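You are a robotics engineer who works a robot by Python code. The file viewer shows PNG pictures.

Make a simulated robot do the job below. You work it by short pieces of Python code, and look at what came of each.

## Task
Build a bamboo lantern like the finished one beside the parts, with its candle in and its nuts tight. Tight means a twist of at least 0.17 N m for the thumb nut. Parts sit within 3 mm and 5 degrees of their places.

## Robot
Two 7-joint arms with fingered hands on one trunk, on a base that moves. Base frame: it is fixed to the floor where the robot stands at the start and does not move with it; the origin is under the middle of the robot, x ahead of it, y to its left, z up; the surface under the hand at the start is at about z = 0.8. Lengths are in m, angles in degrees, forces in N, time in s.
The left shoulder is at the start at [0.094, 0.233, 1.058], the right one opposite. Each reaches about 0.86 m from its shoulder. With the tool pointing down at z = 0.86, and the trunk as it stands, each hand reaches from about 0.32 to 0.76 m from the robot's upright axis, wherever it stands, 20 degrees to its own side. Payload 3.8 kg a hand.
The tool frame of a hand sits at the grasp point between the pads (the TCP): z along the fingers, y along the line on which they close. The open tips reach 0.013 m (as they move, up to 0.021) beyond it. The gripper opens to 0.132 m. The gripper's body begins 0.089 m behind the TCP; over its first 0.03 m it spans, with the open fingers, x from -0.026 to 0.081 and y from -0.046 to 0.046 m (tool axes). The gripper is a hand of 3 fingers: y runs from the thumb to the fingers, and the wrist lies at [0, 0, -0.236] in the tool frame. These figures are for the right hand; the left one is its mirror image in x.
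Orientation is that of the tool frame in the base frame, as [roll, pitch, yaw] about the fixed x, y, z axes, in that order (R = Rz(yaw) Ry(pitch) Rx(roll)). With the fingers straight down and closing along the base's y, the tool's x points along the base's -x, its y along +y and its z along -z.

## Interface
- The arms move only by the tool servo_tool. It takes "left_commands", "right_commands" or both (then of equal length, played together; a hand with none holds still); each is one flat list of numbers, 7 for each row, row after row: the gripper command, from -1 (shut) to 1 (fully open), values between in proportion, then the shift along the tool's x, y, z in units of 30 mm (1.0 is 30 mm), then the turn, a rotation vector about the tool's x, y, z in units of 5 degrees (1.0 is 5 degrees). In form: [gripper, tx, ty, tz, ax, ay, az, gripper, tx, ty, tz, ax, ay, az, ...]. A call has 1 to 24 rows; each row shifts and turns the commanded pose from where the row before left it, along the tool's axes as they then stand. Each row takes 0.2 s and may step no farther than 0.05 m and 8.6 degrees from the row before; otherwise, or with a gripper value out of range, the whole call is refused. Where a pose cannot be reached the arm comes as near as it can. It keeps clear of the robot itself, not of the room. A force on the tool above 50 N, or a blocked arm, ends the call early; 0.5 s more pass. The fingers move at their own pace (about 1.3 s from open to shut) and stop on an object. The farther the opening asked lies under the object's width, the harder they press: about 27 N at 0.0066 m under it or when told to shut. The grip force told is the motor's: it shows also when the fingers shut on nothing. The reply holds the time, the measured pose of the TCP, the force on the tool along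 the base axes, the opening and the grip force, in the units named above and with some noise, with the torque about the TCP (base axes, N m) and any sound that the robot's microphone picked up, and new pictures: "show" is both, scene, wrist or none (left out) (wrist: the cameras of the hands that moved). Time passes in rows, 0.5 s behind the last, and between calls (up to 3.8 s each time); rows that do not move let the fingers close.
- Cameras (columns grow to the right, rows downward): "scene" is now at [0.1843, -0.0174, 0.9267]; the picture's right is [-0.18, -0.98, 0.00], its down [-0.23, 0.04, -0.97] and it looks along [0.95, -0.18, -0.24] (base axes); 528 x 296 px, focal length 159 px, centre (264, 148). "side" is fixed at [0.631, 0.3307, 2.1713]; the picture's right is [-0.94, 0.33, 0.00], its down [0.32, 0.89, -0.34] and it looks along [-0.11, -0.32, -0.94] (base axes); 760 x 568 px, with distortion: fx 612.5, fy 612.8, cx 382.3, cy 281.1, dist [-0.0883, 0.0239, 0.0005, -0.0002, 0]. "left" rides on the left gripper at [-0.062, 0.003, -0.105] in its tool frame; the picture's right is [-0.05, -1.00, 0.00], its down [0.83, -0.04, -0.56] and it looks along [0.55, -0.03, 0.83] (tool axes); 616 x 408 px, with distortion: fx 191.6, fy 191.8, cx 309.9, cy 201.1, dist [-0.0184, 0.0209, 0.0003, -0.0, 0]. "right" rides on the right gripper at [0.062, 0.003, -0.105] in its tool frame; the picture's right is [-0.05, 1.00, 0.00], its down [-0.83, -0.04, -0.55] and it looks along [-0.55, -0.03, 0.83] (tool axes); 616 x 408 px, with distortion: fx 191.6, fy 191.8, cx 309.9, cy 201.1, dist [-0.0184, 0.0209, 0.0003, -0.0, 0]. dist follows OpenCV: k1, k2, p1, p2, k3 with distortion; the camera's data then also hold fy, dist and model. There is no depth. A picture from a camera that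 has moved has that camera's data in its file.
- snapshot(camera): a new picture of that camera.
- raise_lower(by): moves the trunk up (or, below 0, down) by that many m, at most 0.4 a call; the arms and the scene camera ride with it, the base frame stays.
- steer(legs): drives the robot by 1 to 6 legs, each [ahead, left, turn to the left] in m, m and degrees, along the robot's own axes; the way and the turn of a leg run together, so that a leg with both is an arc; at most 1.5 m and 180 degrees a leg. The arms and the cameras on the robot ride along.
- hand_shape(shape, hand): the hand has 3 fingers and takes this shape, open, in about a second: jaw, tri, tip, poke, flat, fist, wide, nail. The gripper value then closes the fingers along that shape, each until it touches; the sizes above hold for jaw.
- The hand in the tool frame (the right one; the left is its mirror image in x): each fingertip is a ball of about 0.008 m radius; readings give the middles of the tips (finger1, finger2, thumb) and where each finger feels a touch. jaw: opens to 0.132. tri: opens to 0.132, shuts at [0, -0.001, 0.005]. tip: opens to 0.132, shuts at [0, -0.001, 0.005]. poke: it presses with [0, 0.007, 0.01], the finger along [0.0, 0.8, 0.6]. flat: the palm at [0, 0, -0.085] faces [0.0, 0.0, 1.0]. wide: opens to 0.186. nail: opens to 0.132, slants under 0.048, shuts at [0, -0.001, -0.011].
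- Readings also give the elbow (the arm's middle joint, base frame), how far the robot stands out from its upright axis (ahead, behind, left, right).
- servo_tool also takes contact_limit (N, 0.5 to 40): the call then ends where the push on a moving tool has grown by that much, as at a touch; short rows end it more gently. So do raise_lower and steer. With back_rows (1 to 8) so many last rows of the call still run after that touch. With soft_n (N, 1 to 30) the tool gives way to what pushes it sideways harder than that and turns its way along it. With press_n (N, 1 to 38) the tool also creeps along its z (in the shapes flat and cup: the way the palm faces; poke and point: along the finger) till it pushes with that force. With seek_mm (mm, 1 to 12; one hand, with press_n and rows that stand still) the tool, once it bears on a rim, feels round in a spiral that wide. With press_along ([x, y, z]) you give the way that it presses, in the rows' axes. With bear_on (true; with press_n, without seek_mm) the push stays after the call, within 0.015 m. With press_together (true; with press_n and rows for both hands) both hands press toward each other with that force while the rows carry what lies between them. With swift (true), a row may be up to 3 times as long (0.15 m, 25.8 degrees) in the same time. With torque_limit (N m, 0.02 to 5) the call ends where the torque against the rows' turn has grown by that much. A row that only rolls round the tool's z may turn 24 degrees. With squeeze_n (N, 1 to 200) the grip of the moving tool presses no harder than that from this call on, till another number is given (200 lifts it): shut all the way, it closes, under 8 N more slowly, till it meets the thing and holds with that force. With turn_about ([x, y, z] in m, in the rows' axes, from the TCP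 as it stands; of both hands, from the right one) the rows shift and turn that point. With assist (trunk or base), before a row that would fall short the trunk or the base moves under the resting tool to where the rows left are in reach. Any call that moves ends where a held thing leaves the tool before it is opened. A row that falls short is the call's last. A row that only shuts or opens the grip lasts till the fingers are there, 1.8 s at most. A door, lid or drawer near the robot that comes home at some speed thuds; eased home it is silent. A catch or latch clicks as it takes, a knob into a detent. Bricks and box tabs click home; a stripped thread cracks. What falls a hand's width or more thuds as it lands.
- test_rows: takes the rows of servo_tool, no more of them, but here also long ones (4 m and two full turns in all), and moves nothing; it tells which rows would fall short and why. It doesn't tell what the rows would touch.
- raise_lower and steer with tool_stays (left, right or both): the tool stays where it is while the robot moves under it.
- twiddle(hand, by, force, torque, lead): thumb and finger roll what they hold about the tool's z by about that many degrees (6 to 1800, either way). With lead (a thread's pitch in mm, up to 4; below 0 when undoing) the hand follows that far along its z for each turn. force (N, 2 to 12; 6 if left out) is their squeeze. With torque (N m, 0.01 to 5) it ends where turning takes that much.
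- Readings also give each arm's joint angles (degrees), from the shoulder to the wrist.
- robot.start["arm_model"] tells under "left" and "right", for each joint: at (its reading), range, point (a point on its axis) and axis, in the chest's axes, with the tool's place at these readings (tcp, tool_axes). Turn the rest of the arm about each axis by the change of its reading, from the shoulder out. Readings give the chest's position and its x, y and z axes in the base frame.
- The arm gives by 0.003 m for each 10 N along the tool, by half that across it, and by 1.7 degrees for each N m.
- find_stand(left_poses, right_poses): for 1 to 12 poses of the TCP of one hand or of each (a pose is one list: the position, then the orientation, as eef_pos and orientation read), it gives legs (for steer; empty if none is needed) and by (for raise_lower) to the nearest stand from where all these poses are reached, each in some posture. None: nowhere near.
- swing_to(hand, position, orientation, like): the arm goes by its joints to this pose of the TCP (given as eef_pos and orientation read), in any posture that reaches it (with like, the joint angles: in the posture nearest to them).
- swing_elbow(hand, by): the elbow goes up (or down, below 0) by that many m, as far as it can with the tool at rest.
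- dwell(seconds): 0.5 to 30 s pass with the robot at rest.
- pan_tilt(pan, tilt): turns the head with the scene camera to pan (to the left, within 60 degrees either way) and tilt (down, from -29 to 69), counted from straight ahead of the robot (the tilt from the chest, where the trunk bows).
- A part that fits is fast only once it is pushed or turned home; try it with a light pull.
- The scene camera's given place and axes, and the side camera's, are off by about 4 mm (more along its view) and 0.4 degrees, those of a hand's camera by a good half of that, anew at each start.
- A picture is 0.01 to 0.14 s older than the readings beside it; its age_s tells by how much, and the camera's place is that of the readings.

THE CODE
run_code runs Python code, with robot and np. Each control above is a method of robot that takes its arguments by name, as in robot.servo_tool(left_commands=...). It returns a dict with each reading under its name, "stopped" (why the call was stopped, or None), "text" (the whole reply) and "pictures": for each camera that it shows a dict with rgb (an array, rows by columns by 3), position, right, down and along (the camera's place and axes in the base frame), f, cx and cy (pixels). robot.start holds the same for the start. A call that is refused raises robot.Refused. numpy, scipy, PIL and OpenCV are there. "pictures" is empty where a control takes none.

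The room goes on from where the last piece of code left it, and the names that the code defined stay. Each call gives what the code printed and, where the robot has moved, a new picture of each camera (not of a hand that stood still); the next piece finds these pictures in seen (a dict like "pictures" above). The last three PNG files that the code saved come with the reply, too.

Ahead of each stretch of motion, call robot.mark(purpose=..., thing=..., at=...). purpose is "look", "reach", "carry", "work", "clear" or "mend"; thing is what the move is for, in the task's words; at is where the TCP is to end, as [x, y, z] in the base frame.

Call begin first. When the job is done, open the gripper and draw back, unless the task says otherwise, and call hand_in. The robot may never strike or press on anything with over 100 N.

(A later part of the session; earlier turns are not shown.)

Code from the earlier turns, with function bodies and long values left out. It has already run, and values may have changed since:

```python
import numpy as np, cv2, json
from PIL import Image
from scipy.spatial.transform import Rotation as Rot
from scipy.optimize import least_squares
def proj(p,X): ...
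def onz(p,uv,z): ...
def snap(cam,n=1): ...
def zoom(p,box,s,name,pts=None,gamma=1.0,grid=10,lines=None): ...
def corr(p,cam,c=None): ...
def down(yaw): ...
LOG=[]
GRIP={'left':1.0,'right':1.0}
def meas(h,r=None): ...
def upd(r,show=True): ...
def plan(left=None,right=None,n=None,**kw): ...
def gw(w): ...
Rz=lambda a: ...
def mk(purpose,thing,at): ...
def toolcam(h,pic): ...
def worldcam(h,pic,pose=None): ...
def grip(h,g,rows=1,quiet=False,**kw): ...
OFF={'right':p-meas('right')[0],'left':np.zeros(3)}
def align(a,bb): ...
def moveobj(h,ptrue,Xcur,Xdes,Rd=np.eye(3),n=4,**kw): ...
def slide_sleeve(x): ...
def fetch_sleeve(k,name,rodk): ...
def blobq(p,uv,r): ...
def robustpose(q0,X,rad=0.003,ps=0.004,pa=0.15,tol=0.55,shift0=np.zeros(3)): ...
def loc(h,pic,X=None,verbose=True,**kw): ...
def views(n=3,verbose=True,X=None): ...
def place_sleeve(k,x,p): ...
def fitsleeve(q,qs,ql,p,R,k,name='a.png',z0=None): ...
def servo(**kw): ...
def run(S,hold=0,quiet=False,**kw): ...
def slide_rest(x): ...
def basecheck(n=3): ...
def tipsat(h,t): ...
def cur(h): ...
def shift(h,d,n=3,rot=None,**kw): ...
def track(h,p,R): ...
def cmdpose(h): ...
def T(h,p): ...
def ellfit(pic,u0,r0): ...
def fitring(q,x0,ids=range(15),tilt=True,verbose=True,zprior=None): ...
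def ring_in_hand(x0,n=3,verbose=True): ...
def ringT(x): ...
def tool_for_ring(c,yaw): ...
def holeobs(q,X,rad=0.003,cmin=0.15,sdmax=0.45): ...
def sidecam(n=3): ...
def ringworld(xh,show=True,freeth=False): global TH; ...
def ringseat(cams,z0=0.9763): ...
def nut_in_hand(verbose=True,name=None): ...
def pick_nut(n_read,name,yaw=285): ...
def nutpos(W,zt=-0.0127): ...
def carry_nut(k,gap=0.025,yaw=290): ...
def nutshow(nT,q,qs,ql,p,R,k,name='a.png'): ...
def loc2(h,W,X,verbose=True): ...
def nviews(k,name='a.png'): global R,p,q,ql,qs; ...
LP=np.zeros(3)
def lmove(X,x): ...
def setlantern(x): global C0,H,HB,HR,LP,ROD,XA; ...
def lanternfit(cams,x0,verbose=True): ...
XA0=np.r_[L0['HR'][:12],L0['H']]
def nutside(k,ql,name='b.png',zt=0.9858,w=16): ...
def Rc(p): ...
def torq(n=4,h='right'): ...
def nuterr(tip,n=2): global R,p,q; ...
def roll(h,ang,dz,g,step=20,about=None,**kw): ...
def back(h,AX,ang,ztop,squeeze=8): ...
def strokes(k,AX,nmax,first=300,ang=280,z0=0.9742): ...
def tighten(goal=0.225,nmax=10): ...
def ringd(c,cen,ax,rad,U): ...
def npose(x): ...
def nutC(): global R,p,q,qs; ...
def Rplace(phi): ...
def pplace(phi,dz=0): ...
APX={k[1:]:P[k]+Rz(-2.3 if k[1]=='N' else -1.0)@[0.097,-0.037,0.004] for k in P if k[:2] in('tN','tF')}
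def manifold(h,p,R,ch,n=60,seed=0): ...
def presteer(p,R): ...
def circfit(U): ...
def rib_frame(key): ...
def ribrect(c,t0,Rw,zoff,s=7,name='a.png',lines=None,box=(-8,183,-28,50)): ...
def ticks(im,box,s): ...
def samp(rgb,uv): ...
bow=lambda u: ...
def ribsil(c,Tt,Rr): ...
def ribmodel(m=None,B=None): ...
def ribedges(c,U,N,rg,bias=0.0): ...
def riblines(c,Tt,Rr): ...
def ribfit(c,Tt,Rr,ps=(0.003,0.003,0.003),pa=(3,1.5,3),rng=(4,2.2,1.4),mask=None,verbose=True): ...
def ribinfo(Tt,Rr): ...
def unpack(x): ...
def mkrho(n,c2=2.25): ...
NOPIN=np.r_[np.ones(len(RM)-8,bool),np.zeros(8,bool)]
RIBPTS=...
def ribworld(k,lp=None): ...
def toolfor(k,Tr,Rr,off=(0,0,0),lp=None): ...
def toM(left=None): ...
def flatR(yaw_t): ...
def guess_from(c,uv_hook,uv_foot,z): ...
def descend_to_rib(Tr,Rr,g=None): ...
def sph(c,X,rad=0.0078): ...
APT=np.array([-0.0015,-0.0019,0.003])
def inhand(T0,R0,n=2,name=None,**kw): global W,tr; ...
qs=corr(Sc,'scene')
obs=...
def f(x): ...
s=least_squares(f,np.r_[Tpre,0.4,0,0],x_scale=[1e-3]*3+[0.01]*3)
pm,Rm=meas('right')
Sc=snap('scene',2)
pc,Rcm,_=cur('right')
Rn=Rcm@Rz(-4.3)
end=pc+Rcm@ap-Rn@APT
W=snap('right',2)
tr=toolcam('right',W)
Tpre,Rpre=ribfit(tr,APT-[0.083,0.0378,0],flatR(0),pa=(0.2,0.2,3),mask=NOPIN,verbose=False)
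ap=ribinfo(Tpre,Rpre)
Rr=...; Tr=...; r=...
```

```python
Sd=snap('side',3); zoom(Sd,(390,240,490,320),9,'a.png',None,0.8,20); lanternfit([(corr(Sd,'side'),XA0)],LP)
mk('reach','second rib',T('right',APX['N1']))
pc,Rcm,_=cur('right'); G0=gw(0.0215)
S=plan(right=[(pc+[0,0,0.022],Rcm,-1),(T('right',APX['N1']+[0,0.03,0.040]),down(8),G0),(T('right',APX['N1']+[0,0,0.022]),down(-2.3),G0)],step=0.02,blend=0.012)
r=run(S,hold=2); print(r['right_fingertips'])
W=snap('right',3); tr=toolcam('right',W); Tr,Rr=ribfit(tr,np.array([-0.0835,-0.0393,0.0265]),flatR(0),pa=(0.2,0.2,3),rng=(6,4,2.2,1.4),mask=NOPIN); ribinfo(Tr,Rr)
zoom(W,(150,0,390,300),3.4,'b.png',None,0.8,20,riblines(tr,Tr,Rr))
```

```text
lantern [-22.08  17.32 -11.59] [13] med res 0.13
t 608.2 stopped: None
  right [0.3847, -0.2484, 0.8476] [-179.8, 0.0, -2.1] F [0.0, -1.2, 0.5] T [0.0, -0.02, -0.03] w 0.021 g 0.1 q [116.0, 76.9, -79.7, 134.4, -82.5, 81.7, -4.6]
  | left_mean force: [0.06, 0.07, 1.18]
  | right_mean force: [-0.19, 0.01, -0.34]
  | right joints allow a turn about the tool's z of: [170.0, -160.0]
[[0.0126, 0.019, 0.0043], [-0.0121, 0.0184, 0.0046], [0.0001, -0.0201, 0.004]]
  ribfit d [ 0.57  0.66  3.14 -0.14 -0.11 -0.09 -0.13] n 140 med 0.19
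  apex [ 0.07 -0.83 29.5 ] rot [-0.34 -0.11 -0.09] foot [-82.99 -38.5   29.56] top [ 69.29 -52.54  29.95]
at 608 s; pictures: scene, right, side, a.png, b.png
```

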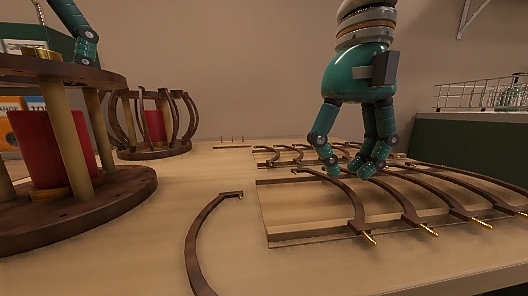

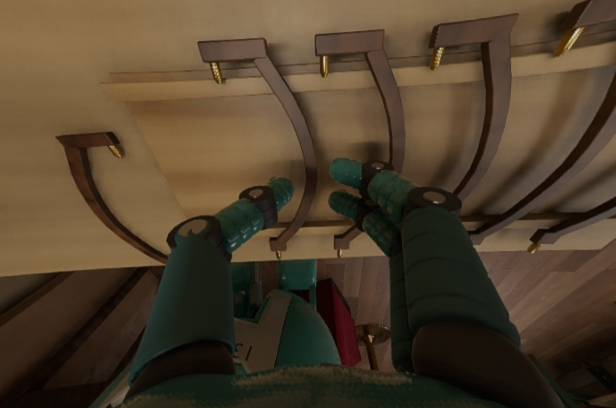

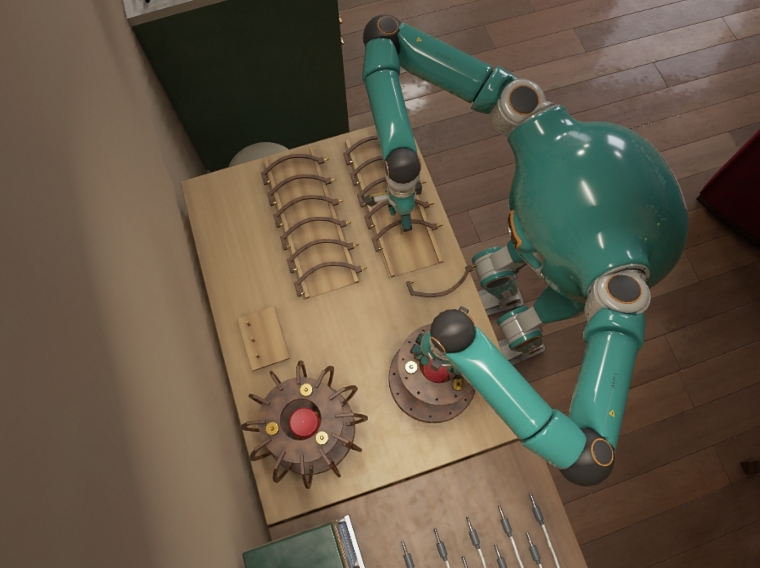

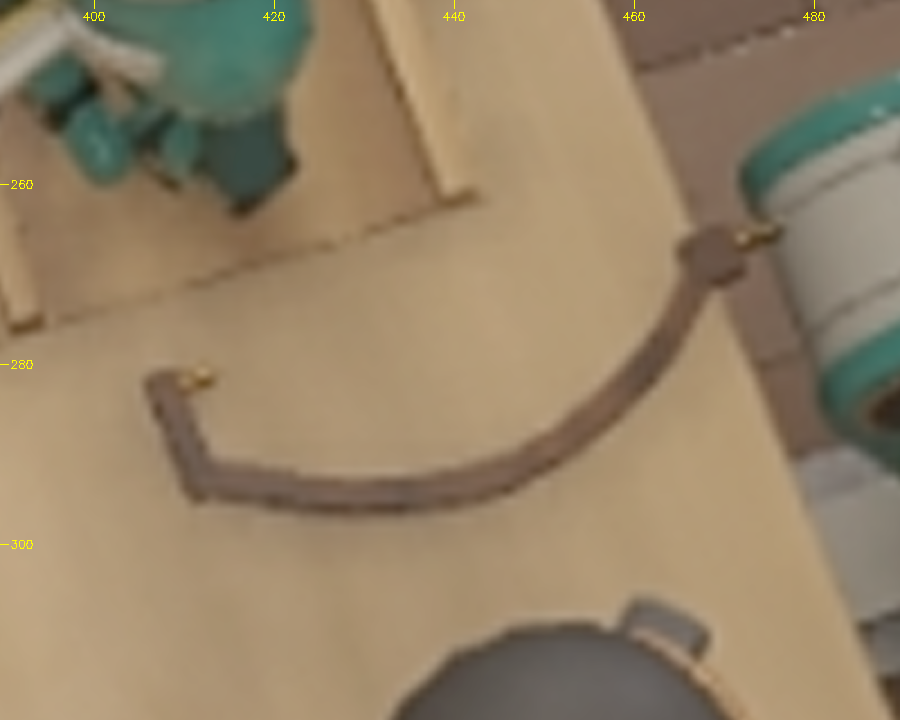

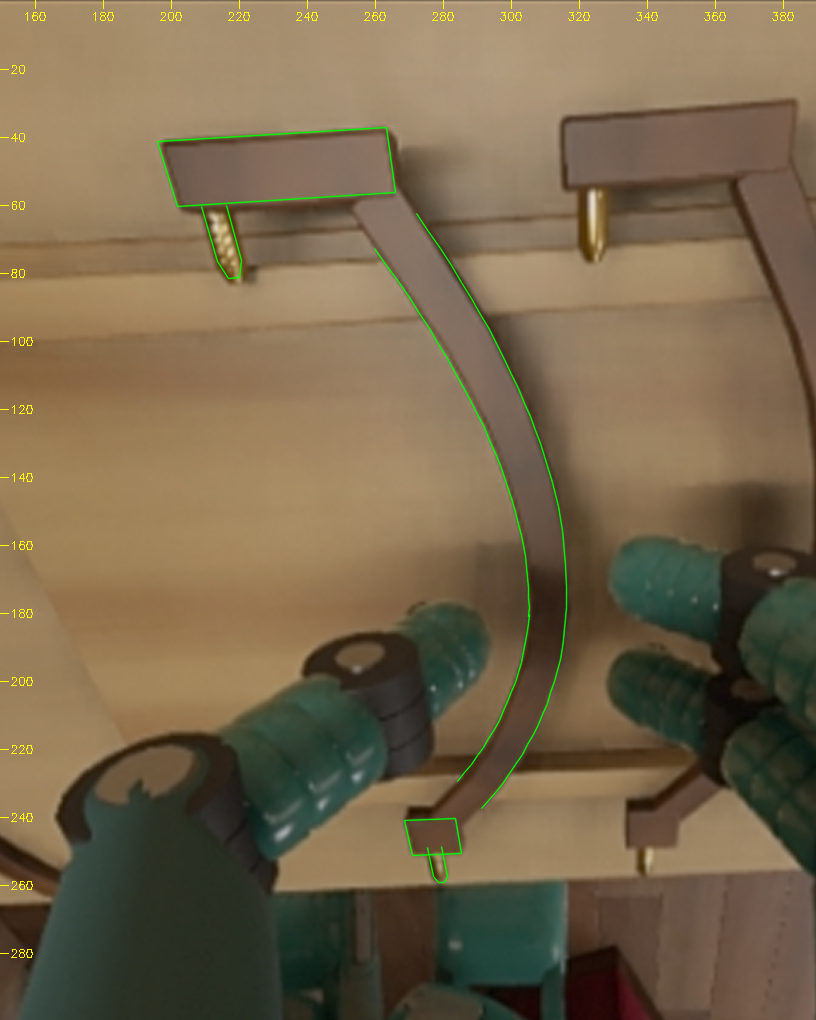

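```python
APT=np.array([-0.0015,-0.0015,0.0025])
r=descend_to_rib(Tr,Rr)
W=snap('right',3); tr=toolcam('right',W); Tpre,Rpre=ribfit(tr,APT-[0.083,0.0378,0],flatR(0),pa=(0.2,0.2,3),mask=NOPIN,verbose=False); ap=ribinfo(Tpre,Rpre)
assert 0.001<ap[2]<0.004
ims=[];Tr,Rr=Tpre,Rpre
def stepclose(ws,**kw):
    global Tr,Rr
    for w_ in ws:
        r=grip('right',gw(w_),1,quiet=True,**kw); print(w_,r['clock'],'w',r['right_gripper_width'],'g',r['right_finger_force'],'F',r['right_ft_force'],r['right_fingertips'],r.get('right_touch'))
        Sc=snap('scene',1); Tr,Rr=inhand(Tr,Rr,n=1); u=proj(corr(Sc,'scene'),meas('right')[0]+OFF['right'])[0] if not ims else stepclose.u; stepclose.u=u
        ims.append(np.vstack([zoom(Sc,(u[0]-28,u[1]-22,u[0]+28,u[1]+18),7,None,None,0.6,0)[:275,:385],zoom(W,(270,150,350,225),4.9,None,None,0.55,0)[:,:385]]))
        if abs(Rot.from_matrix(Rr).as_rotvec()[0])>0.12 or ribfit.info[0]<90: break
    Image.fromarray(np.hstack(ims[-4:])).save('a.png')
stepclose([0.0150,0.0118,0.0086],squeeze_n=20)
```

```text
t 609.8 stopped: None
  right [0.3862, -0.2499, 0.8213] [-179.8, 0.0, -2.1] F [0.6, 0.3, 0.9] T [-0.03, 0.01, 0.0] w 0.0214 g 0.1 q [112.6, 75.9, -81.2, 134.4, -86.9, 79.8, -4.1]
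  | right joints allow a turn about the tool's z of: [170.0, -160.0]
  apex [-0.66 -1.81  3.46] rot [-0.21 -0.06  0.02] foot [-83.65 -39.64   3.51] top [ 68.66 -53.38   3.72]
0.015 610.9 w 0.0135 g 0.0 F [0.1, 0.1, -0.3] [[0.012, 0.0132, 0.0051], [-0.0117, 0.0144, 0.0053], [0.0, -0.0145, 0.004]] None
  fit n 135 med 0.22  apex [ 0.41 -0.41  3.16] rot [-0.56 -0.18 -0.43] foot [-82.88 -37.58   3.26] top [ 69.31 -52.53   3.89]
0.0118 611.6 w 0.0113 g 0.1 F [-0.4, 0.2, -1.8] [[0.0118, 0.0105, 0.0036], [-0.0121, 0.0101, 0.004], [0.0001, -0.0105, 0.0018]] None
  fit n 92 med 0.39  apex [2.94 0.21 6.3 ] rot [ 1.78 -2.4  -1.2 ] foot [-80.74 -35.77   1.66] top [ 71.12 -52.85   7.56]
0.0086 612.4 w 0.0092 g 0.1 F [-0.8, -0.3, -0.3] [[0.0124, 0.0116, 0.0052], [-0.0121, 0.0121, 0.0055], [-0.0003, -0.0124, 0.0036]] None
  fit n 127 med 0.20  apex [ 1.79 -0.23  3.36] rot [-0.35 -0.52 -0.91] foot [-81.8  -36.71   2.83] top [ 70.26 -52.92   4.31]
at 612 s; pictures: scene, right, side, a.png
```

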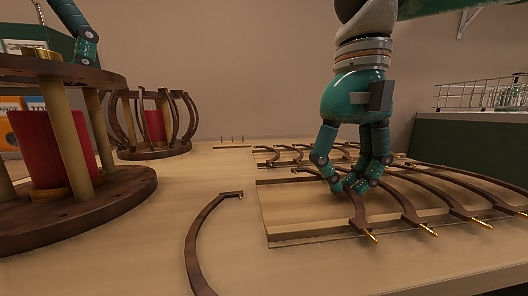

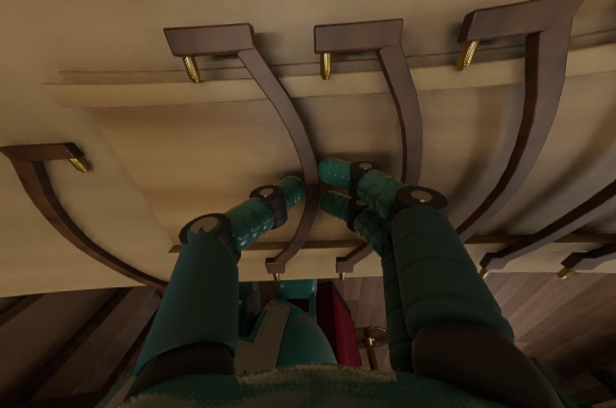

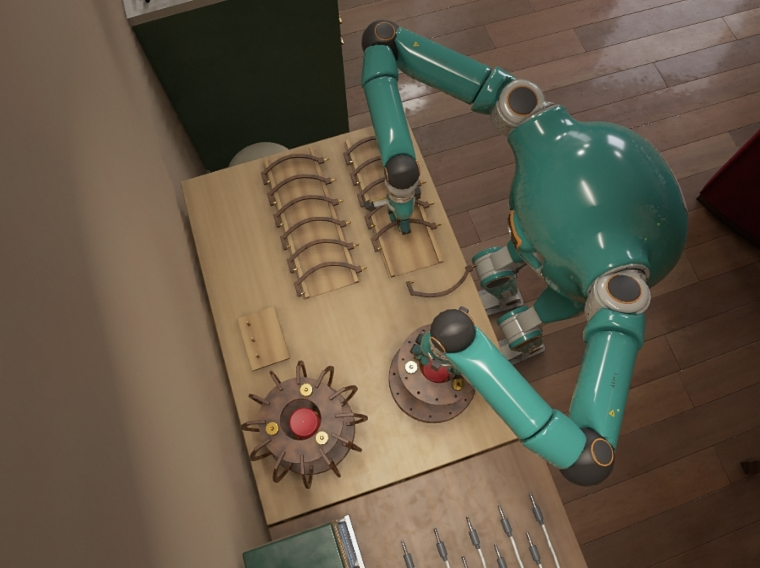

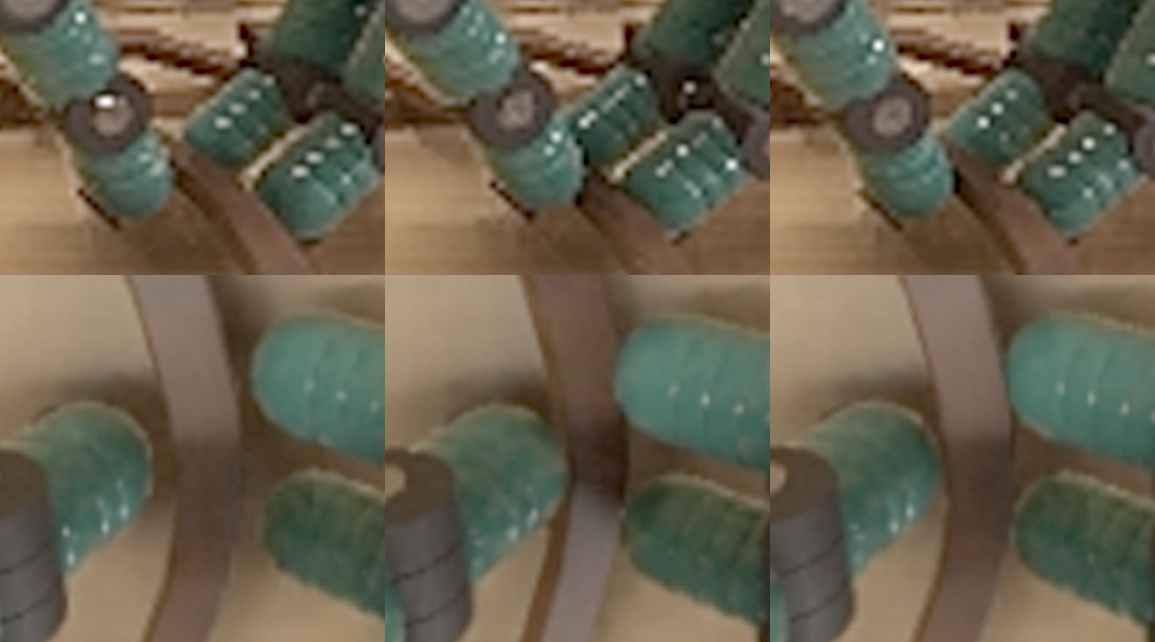

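```python
import time
W=snap('right',2); Sc=snap('scene',2); Sd=snap('side',2)
Image.fromarray(cv2.resize(W['rgb'],None,fx=2,fy=2,interpolation=cv2.INTER_CUBIC)).save('a.png')
Image.fromarray(cv2.resize(Sc['rgb'],None,fx=2.4,fy=2.4,interpolation=cv2.INTER_CUBIC)).save('b.png')
Image.fromarray(cv2.resize(Sd['rgb'],None,fx=1.6,fy=1.6,interpolation=cv2.INTER_CUBIC)).save('c.png')
Tr,Rr=inhand(Tr,Rr)
```

```text
fit n 128 med 0.21  apex [ 1.77 -0.23  3.31] rot [-0.4  -0.49 -0.89] foot [-81.81 -36.73   2.86] top [ 70.25 -52.9    4.27]
at 612 s; pictures: a.png, b.png, c.png
```

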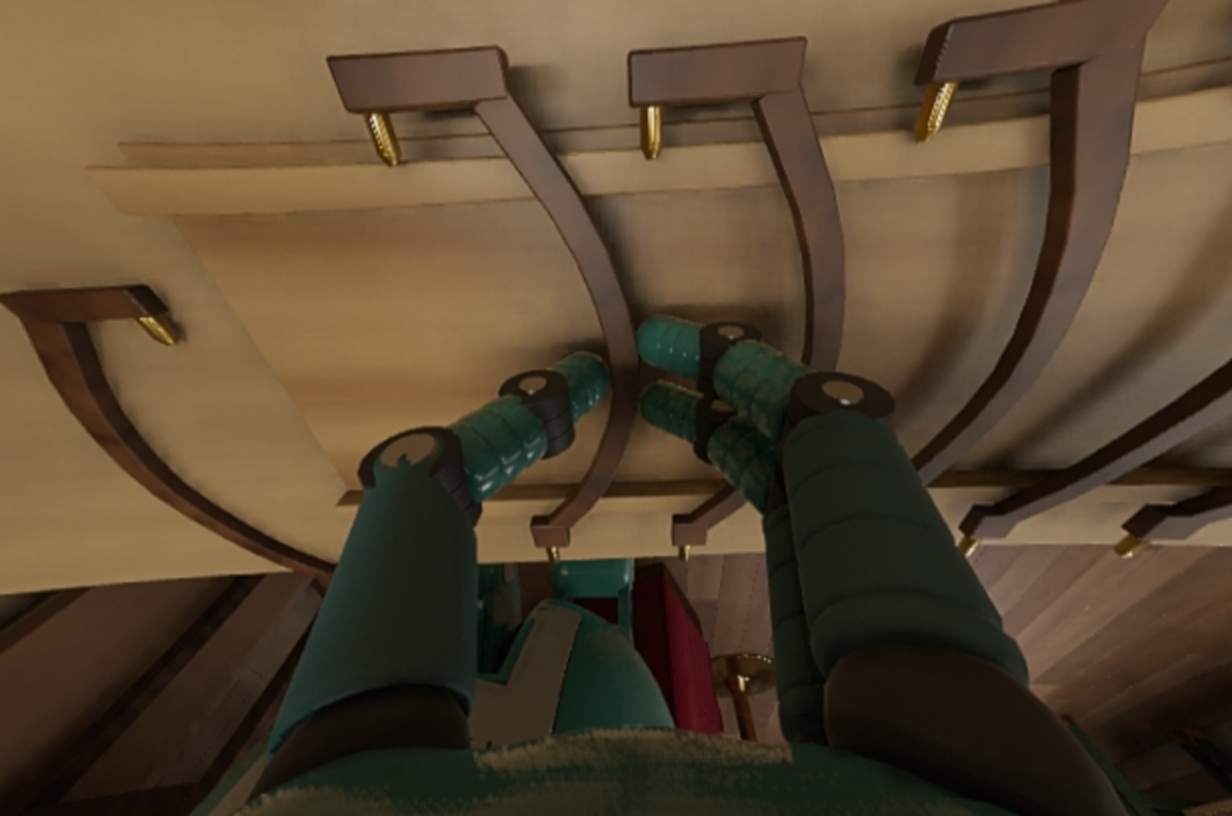

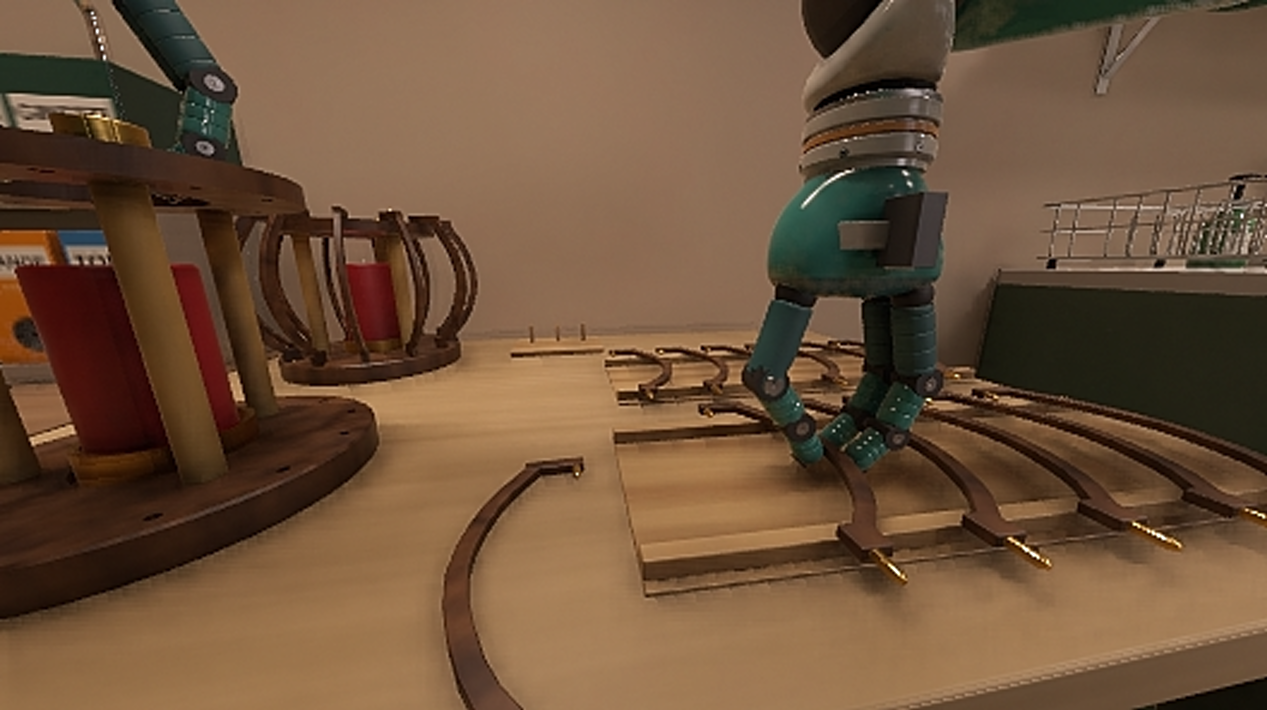

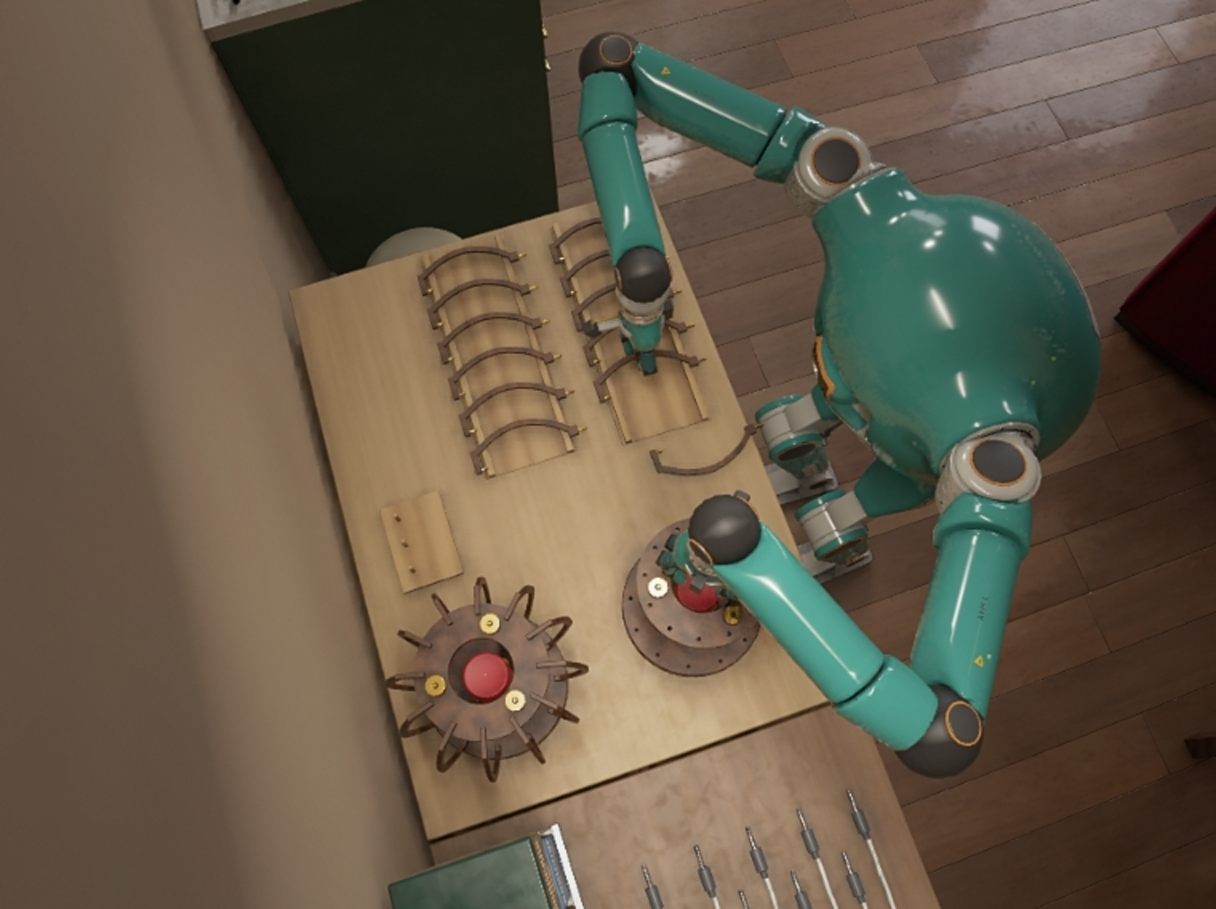

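```python
for i,r in enumerate(LOG):
    if r.get('clock',0)>540 and 'right_fingertips' in r:
        print(i,r['clock'],r['right_eef_pos'],'w',r['right_gripper_width'],'g',r['right_finger_force'],np.round(np.array(r['right_fingertips'])*1e3,1).tolist(),r.get('right_touch'),r['right_shape'])
print()
for i,r in enumerate(LOG):
    for h in ('left','right'):
        if r.get('clock',0)<540 and h+'_fingertips' in r and r[h+'_finger_force']>3 and i%4==0:
            print(i,h,r['clock'],'w',r[h+'_gripper_width'],'g',r[h+'_finger_force'],np.round(np.array(r[h+'_fingertips'])*1e3,1).tolist(),r[h+'_shape'])
```

```text
, -0.0091]] nail
185 553.1 [0.4105, 0.0922, 0.9733] w 0.014 g 20.0 [[12.1, 12.3, -11.5], [-12.1, 17.5, -10.6], [-0.1, -17.5, -12.4]] [[0.0059, 0.0065, -0.0049], [-0.0068, 0.0125, -0.006], [-0.0005, -0.0115, -0.0099]] nail
186 554.7 [0.41, 0.0931, 0.9728] w 0.0147 g 19.9 [[12.1, 12.3, -11.5], [-12.1, 17.5, -10.6], [-0.1, -17.5, -12.4]] [[0.0069, 0.0074, -0.0051], [-0.0072, 0.0117, -0.0072], [-0.0006, -0.0114, -0.0117]] nail
187 556.4 [0.41, 0.0931, 0.9728] w 0.0148 g 19.9 [[11.9, 12.4, -11.5], [-12.1, 17.5, -10.6], [-0.1, -17.5, -12.4]] [[0.0074, 0.007, -0.0049], [-0.0071, 0.0119, -0.0061], [-0.0001, -0.0116, -0.0121]] nail
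188 558.2 [0.4102, 0.093, 0.9727] w 0.0148 g 20.2 [[11.9, 12.4, -11.5], [-12.1, 17.5, -10.6], [-0.1, -17.5, -12.4]] [[0.0075, 0.0056, -0.0059], [-0.0079, 0.012, -0.0066], [0.0003, -0.0104, -0.0121]] nail
189 559.9 [0.4105, 0.0928, 0.9729] w 0.0145 g 20.1 [[11.5, 12.1, -11.0], [-12.1, 17.5, -10.6], [-0.1, -17.5, -12.4]] [[0.0063, 0.0057, -0.0052], [-0.0078, 0.0123, -0.0059], [-0.0006, -0.0113, -0.0122]] nail
190 568.0 [0.4124, 0.0923, 0.9726] w 0.0289 g 0.1 [[11.8, 22.8, -11.3], [-12.1, 23.7, -10.8], [0.2, -23.8, -11.1]] None nail
191 572.6 [0.4866, 0.0472, 1.0397] w 0.0289 g 0.2 [[11.8, 22.8, -11.3], [-12.1, 23.7, -10.8], [0.2, -23.8, -11.1]] None nail
192 574.1 [0.4867, 0.0472, 1.0397] w 0.1283 g 0.0 [[12.6, 72.6, 6.5], [-11.8, 72.7, 5.2], [0.8, -73.3, 4.2]] None jaw
193 576.1 [0.3855, -0.1847, 1.0406] w 0.131 g 0.1 [[11.9, 74.3, 5.1], [-12.2, 73.4, 4.5], [0.2, -75.5, 4.3]] None jaw
194 583.6 [0.3869, -0.1885, 0.8515] w 0.0258 g 0.0 [[11.9, 17.4, 4.4], [-12.0, 17.3, 3.9], [-0.2, -20.2, 2.1]] None jaw
195 585.4 [0.389, -0.1872, 0.8218] w 0.0288 g 0.1 [[11.9, 22.1, 4.6], [-12.1, 22.3, 4.9], [-0.6, -22.7, 4.0]] None jaw
196 586.9 [0.3892, -0.1871, 0.822] w 0.0045 g 19.9 [[12.1, 7.5, 5.0], [-11.9, 8.1, 4.6], [0.3, -12.7, 4.6]] [[0.0105, 0.0018, 0.0055], [-0.0097, 0.0032, 0.0057], [0.0011, -0.0049, 0.0037]] jaw
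197 588.0 [0.3876, -0.1852, 0.8415] w 0.056 g 19.9 [[11.5, -5.5, 1.1], [-12.3, -4.9, 1.2], [-0.1, 4.6, -1.0]] None jaw
198 590.2 [0.3914, -0.1749, 0.8569] w 0.0281 g 0.1 [[11.9, 22.1, 4.7], [-12.1, 22.2, 5.1], [-0.5, -23.3, 4.3]] None jaw
199 592.3 [0.395, -0.1644, 0.8214] w 0.0281 g 0.0 [[11.9, 22.1, 4.7], [-12.1, 22.2, 5.1], [-0.5, -23.3, 4.3]] None jaw
200 592.6 [0.3949, -0.1644, 0.8215] w 0.0281 g 0.0 [[11.9, 22.1, 4.7], [-12.1, 22.2, 5.1], [-0.5, -23.3, 4.3]] None jaw
201 594.3 [0.395, -0.1645, 0.8212] w 0.0047 g 6.5 [[12.2, 4.2, 2.8], [-12.1, 4.5, 2.4], [0.3, -3.7, 0.0]] None jaw
202 595.8 [0.3949, -0.1645, 0.8209] w 0.0045 g 0.1 [[12.8, 10.1, 5.2], [-11.6, 10.5, 5.3], [0.1, -10.4, 3.2]] None jaw
203 597.3 [0.395, -0.1645, 0.821] w 0.0045 g 0.1 [[12.8, 10.1, 5.2], [-11.6, 10.5, 5.3], [0.1, -10.4, 3.2]] None jaw
204 598.1 [0.395, -0.1645, 0.821] w 0.0202 g 0.1 [[12.3, 18.1, 5.2], [-11.7, 18.8, 5.3], [-1.2, -18.6, 3.7]] None jaw
205 598.6 [0.395, -0.1644, 0.821] w 0.0202 g 0.0 [[12.3, 18.1, 5.2], [-11.7, 18.8, 5.3], [-1.2, -18.6, 3.7]] None jaw
206 599.5 [0.4005, -0.1636, 0.8206] w 0.0202 g 0.1 [[12.3, 18.1, 5.2], [-11.7, 18.8, 5.3], [-1.2, -18.6, 3.7]] None jaw
207 600.7 [0.3998, -0.163, 0.8225] w 0.0001 g 5.2 [[11.3, 4.4, 4.6], [-12.5, 4.7, 3.9], [-0.5, -4.5, 2.9]] None jaw
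208 601.7 [0.4, -0.1632, 0.822] w 0.0001 g 3.0 [[11.9, 2.4, 4.5], [-12.6, 3.5, 4.1], [-0.3, -2.6, 2.2]] None jaw
209 602.7 [0.4, -0.1633, 0.822] w 0.0001 g 4.1 [[12.3, 2.0, 3.8], [-11.7, 1.5, 3.7], [0.0, -1.7, 2.9]] None jaw
210 608.2 [0.3847, -0.2484, 0.8476] w 0.021 g 0.1 [[12.6, 19.0, 4.3], [-12.1, 18.4, 4.6], [0.1, -20.1, 4.0]] None jaw
211 609.8 [0.3862, -0.2499, 0.8213] w 0.0214 g 0.1 [[12.6, 19.0, 4.3], [-12.1, 18.4, 4.6], [0.1, -20.1, 4.0]] None jaw
212 610.9 [0.3863, -0.2498, 0.8216] w 0.0135 g 0.0 [[12.0, 13.2, 5.1], [-11.7, 14.4, 5.3], [0.0, -14.5, 4.0]] None jaw
213 611.6 [0.3862, -0.2498, 0.8215] w 0.0113 g 0.1 [[11.8, 10.5, 3.6], [-12.1, 10.1, 4.0], [0.1, -10.5, 1.8]] None jaw
214 612.4 [0.3863, -0.2498, 0.8215] w 0.0092 g 0.1 [[12.4, 11.6, 5.2], [-12.1, 12.1, 5.5], [-0.3, -12.4, 3.6]] None jaw

16 right 43.2 w 0.0495 g 20.3 [[11.4, 29.4, 4.6], [-11.6, 31.5, 4.7], [0.9, -34.9, 4.5]] jaw
20 right 53.2 w 0.0495 g 19.8 [[11.4, 29.4, 4.6], [-11.6, 31.5, 4.7], [0.1, -36.5, 4.3]] jaw
28 right 70.9 w 0.0043 g 4.7 [[11.8, 7.6, 5.1], [-11.5, 12.3, 6.5], [-0.5, -11.7, 4.1]] jaw
36 right 86.3 w 0.0055 g 5.0 [[11.7, 6.3, 4.9], [-11.5, 11.7, 5.8], [0.0, -12.8, 3.4]] jaw
40 right 93.0 w 0.0057 g 4.6 [[12.3, 7.3, 5.0], [-11.4, 12.0, 5.1], [0.1, -12.3, 3.7]] jaw
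44 right 99.9 w 0.0066 g 4.8 [[12.7, 8.5, 5.3], [-11.7, 10.0, 5.0], [0.1, -12.3, 3.7]] jaw
52 right 115.1 w 0.0042 g 6.9 [[12.0, 4.6, 3.6], [-12.3, 14.6, 4.6], [-0.1, -10.7, 4.2]] jaw
56 right 120.1 w 0.0039 g 6.8 [[12.7, 4.7, 3.2], [-12.3, 14.6, 4.6], [-0.1, -10.7, 4.2]] jaw
68 right 140.8 w 0.0366 g 18.8 [[11.4, 24.6, -11.1], [-12.0, 24.7, -10.1], [-0.4, -27.0, -13.1]] nail
72 right 151.6 w 0.0341 g 17.6 [[11.4, 24.6, -11.1], [-12.0, 24.7, -10.1], [0.1, -26.9, -11.9]] nail
80 right 167.4 w 0.0174 g 8.3 [[12.2, 14.9, -11.9], [-11.9, 12.6, -12.0], [0.2, -19.3, -12.2]] nail
84 right 175.4 w 0.0147 g 7.9 [[11.8, 14.7, -10.6], [-12.3, 12.7, -11.3], [0.5, -19.5, -11.6]] nail
96 left 317.9 w 0.0004 g 27.1 [[-11.6, -0.7, 4.2], [12.2, -0.1, 4.0], [-0.1, -2.0, 1.2]] jaw
100 left 330.3 w 0.0004 g 26.6 [[-11.6, -0.7, 4.2], [12.2, -0.1, 4.0], [-0.1, -2.0, 1.2]] jaw
100 right 330.3 w 0.012 g 18.0 [[12.7, 10.5, -11.2], [-12.3, 14.5, -10.4], [-0.1, -19.5, -11.8]] nail
104 left 338.8 w 0.0004 g 26.9 [[-12.0, -0.2, 2.2], [12.2, -0.1, 4.0], [-0.1, -2.0, 1.2]] jaw
108 left 348.2 w 0.0004 g 27.0 [[-12.0, -0.2, 2.2], [12.2, -0.1, 4.0], [-0.1, -2.0, 1.2]] jaw
108 right 348.2 w 0.0142 g 7.9 [[12.5, 16.7, -11.1], [-12.3, 12.9, -11.5], [-0.8, -18.2, -11.4]] nail
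112 left 351.4 w 0.0004 g 27.3 [[-12.0, -0.2, 2.2], [12.2, -0.1, 4.0], [-0.1, -2.0, 1.2]] jaw
112 right 351.4 w 0.0137 g 7.3 [[11.7, 15.6, -10.3], [-11.8, 13.0, -11.0], [0.2, -18.2, -10.8]] nail
116 left 360.3 w 0.0004 g 27.3 [[-12.0, -0.2, 2.2], [12.2, -0.1, 4.0], [-0.1, -2.0, 1.2]] jaw
120 left 369.0 w 0.0004 g 26.6 [[-11.9, -0.9, 1.5], [12.2, -0.1, 4.0], [-0.1, -2.0, 1.2]] jaw
124 left 378.1 w 0.0004 g 27.5 [[-12.4, -1.9, 2.1], [12.2, -0.1, 4.0], [-0.1, -2.0, 1.2]] jaw
128 left 387.8 w 0.0004 g 26.9 [[-12.1, -6.9, -1.3], [11.6, -5.1, -0.2], [1.1, 3.7, -1.8]] jaw
132 left 397.6 w 0.0004 g 26.9 [[-11.9, -5.8, -0.4], [12.1, -1.9, 3.4], [0.1, 2.5, 0.0]] jaw
136 left 409.3 w 0.0004 g 26.9 [[-12.1, -7.5, -1.0], [11.8, -2.5, 2.8], [0.3, 2.6, 0.0]] jaw
140 left 419.8 w 0.0004 g 27.0 [[-11.8, -6.6, -0.7], [11.6, -1.8, 1.8], [0.2, 3.2, 0.1]] jaw
140 right 419.8 w 0.0137 g 20.2 [[12.5, 11.0, -11.2], [-11.3, 15.5, -10.5], [0.3, -17.5, -12.0]] nail
144 left 437.0 w 0.0004 g 27.1 [[-12.2, -7.2, -0.6], [11.3, -2.1, 3.6], [0.5, 2.4, -0.5]] jaw
148 left 449.3 w 0.0004 g 27.0 [[-12.4, -6.0, -1.4], [11.3, -2.1, 3.6], [0.5, 2.4, -0.5]] jaw
148 right 449.3 w 0.0155 g 7.9 [[11.5, 15.5, -11.5], [-11.8, 12.2, -11.6], [0.0, -19.0, -11.5]] nail
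152 left 460.1 w 0.0004 g 26.4 [[-12.4, -6.0, -1.4], [11.3, -2.1, 3.6], [0.5, 2.4, -0.5]] jaw
152 right 460.1 w 0.0128 g 7.9 [[11.8, 15.2, -11.2], [-11.6, 9.4, -11.0], [-0.1, -17.8, -12.2]] nail
156 left 475.3 w 0.0004 g 27.2 [[-12.4, -6.0, -1.4], [11.3, -2.1, 3.6], [0.5, 2.4, -0.5]] jaw
156 right 475.3 w 0.0133 g 7.8 [[12.8, 16.3, -10.6], [-12.4, 10.5, -11.4], [0.5, -16.6, -13.4]] nail
160 left 487.5 w 0.0004 g 27.0 [[-12.4, -6.0, -1.4], [11.3, -2.1, 3.6], [0.5, 2.4, -0.5]] jaw
160 right 487.5 w 0.0161 g 7.6 [[11.8, 14.9, -11.6], [-11.3, 14.9, -11.4], [0.1, -18.5, -11.8]] nail
164 left 500.1 w 0.0004 g 26.5 [[-11.4, -5.2, 0.0], [11.3, -2.1, 3.6], [0.5, 2.4, -0.5]] jaw
168 left 510.0 w 0.0004 g 26.6 [[-12.4, -5.8, 0.2], [12.0, -0.9, 2.5], [0.5, 2.4, -0.5]] jaw
172 left 519.8 w 0.0004 g 26.8 [[-12.2, -6.6, 0.0], [11.5, -0.7, 4.4], [0.2, 1.6, 1.3]] jaw
176 left 529.6 w 0.0004 g 27.2 [[-11.9, -7.7, -3.0], [11.3, -2.9, 2.1], [0.1, 6.1, -0.6]] jaw
at 612 s; pictures: none, as the robot has not moved
```

```python
ims=[]
def st(r,h='right'):
    print(r['clock'],'w',r[h+'_gripper_width'],'g',r[h+'_finger_force'],'F',r[h+'_ft_force'],np.round(np.array(r[h+'_fingertips'])*1e3,1).tolist(),'touch',None if r.get(h+'_touch') is None else np.round(np.array(r[h+'_touch'],float)*1e3,1).tolist())
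r=grip('right',gw(0.0045),2,quiet=True,squeeze_n=8); st(r)
Tr,Rr=inhand(Tr,Rr,n=1,name='a.png')
```

```text
614.1 w 0.004 g 1.2 F [-0.5, 0.5, 1.9] [[12.4, 8.5, 3.4], [-12.6, 8.5, 3.9], [-0.6, -9.0, 2.6]] touch None
  fit n 69 med 0.23  apex [3.23 1.08 4.89] rot [ 1.05  0.05 -0.63] foot [-80.19 -35.8    4.27] top [ 71.95 -51.28   3.87]
at 614 s; pictures: scene, right, side, a.png
```

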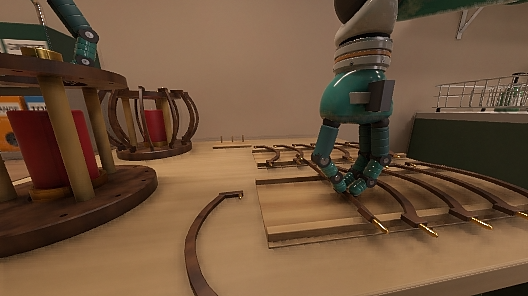

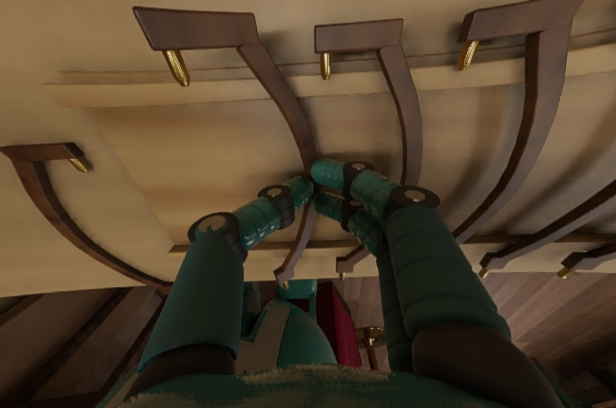

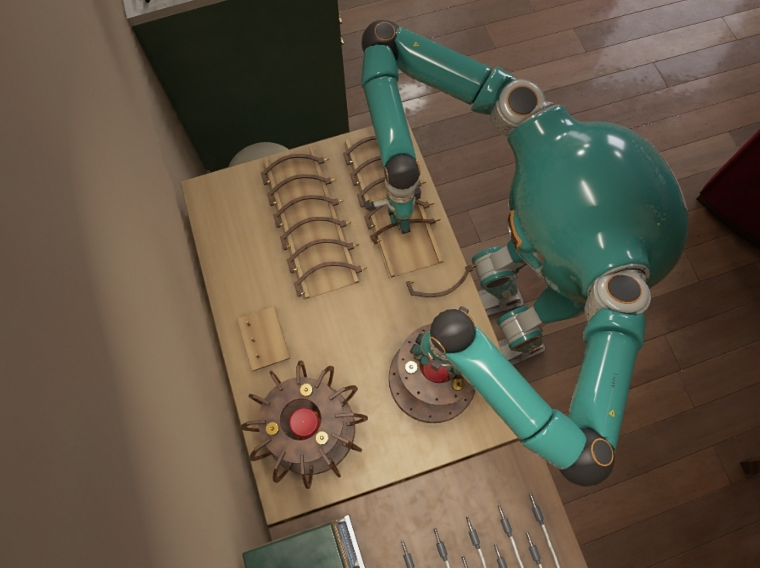

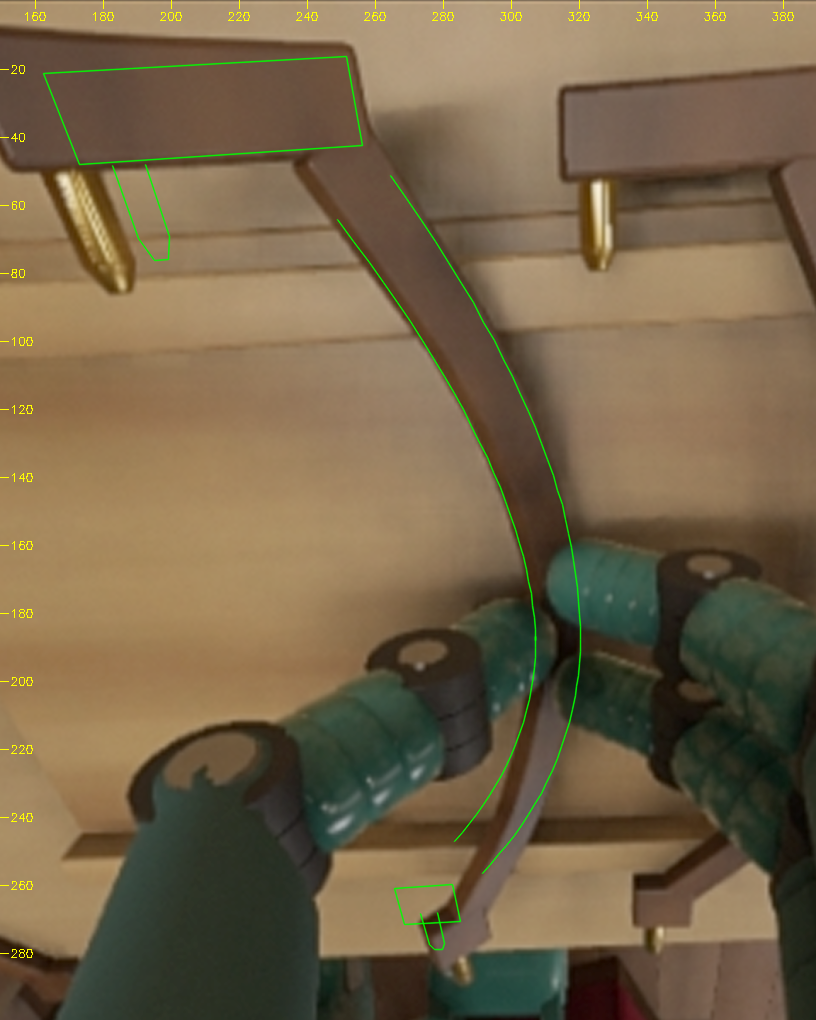

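```python
r=robot.snapshot(camera='right'); print({k:v for k,v in r.items() if k.startswith('right') or k=='clock'})
W=snap('right',2); Sc=snap('scene',3)
zoom(W,(120,0,420,300),3,'a.png',None,0.7,20)
zoom(Sc,(245,150,425,260),7,'b.png',None,0.7,20)
```

```text
{}
at 614 s; pictures: a.png, b.png
```

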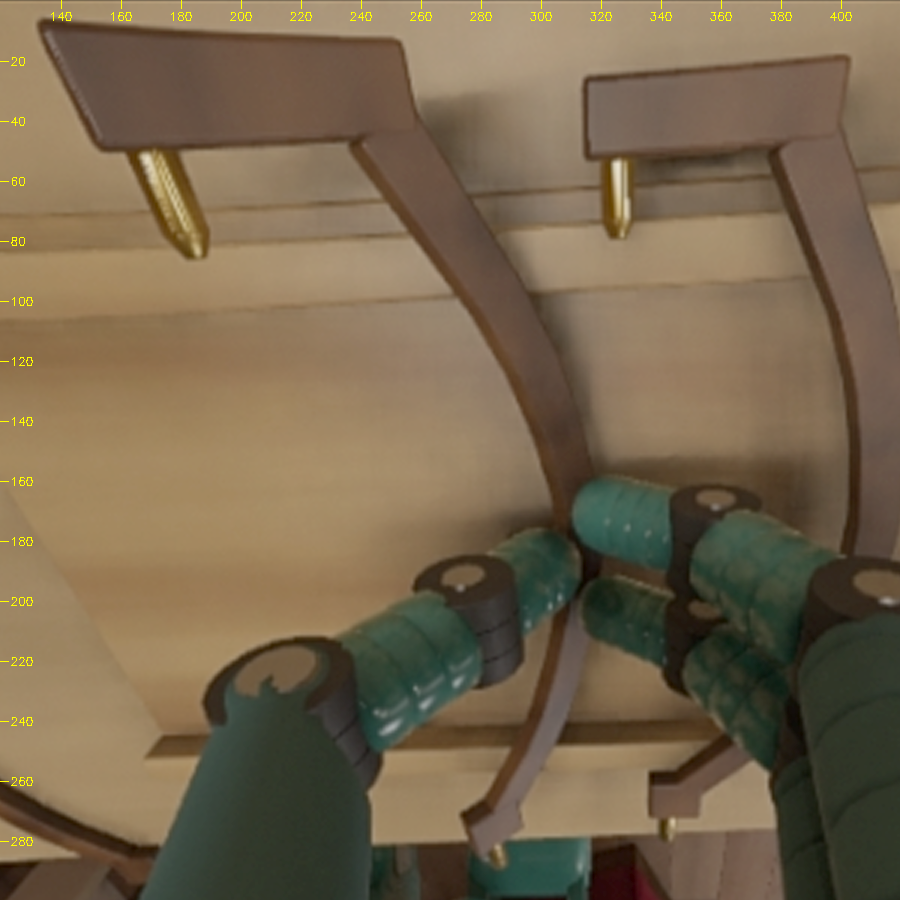

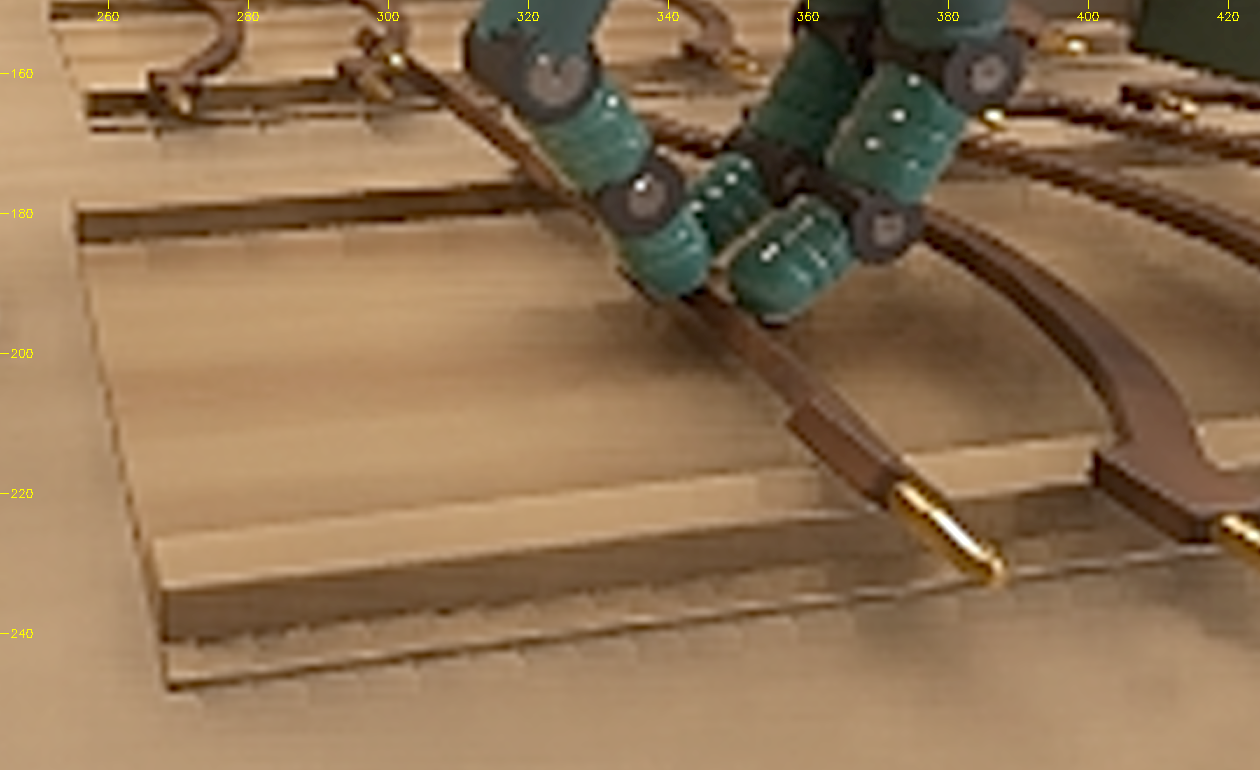

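```python
pm,Rm=meas('right'); cw=worldcam('right',W); cw['position']=cw['position']+OFF['right']; cs=corr(Sc,'scene'); cd=corr(snap('side',2),'side')
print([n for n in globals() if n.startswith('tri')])
def rayof(c,uv):
    a=onz(c,uv,0.5)[0]; d=a-c['position']; return d/np.linalg.norm(d)
def triang(obs):
    x0=onz(obs[0][0],obs[0][1],0.81)[0]
    s=least_squares(lambda X:np.concatenate([proj(c,X)[0]-np.array(uv) for c,uv in obs]),x0); return s.x,s.fun.round(1)
zoom(W,(30,50,200,290),4.4,'a.png',None,0.8,10)
zoom(Sc,(170,165,300,296),7,'b.png',None,0.8,10)
Rg=Rr@Rot.from_euler('x',24,degrees=True).as_matrix(); ap=np.array([0.002,0.0,0.012])
T1,R1=ribfit(toolcam('right',W),ap-Rg@[0.083,0.0378,0],Rg,pa=(8,3,3),rng=(10,6,4,2.2,1.4),mask=NOPIN); ribinfo(T1,R1)
zoom(W,(120,0,420,300),3,'c.png',None,0.7,20,riblines(toolcam('right',W),T1,R1))
```

```text
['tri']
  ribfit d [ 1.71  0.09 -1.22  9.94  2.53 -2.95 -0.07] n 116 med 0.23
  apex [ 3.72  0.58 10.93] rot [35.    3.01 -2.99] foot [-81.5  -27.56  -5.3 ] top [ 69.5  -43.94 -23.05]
at 614 s; pictures: a.png, b.png, c.png
```

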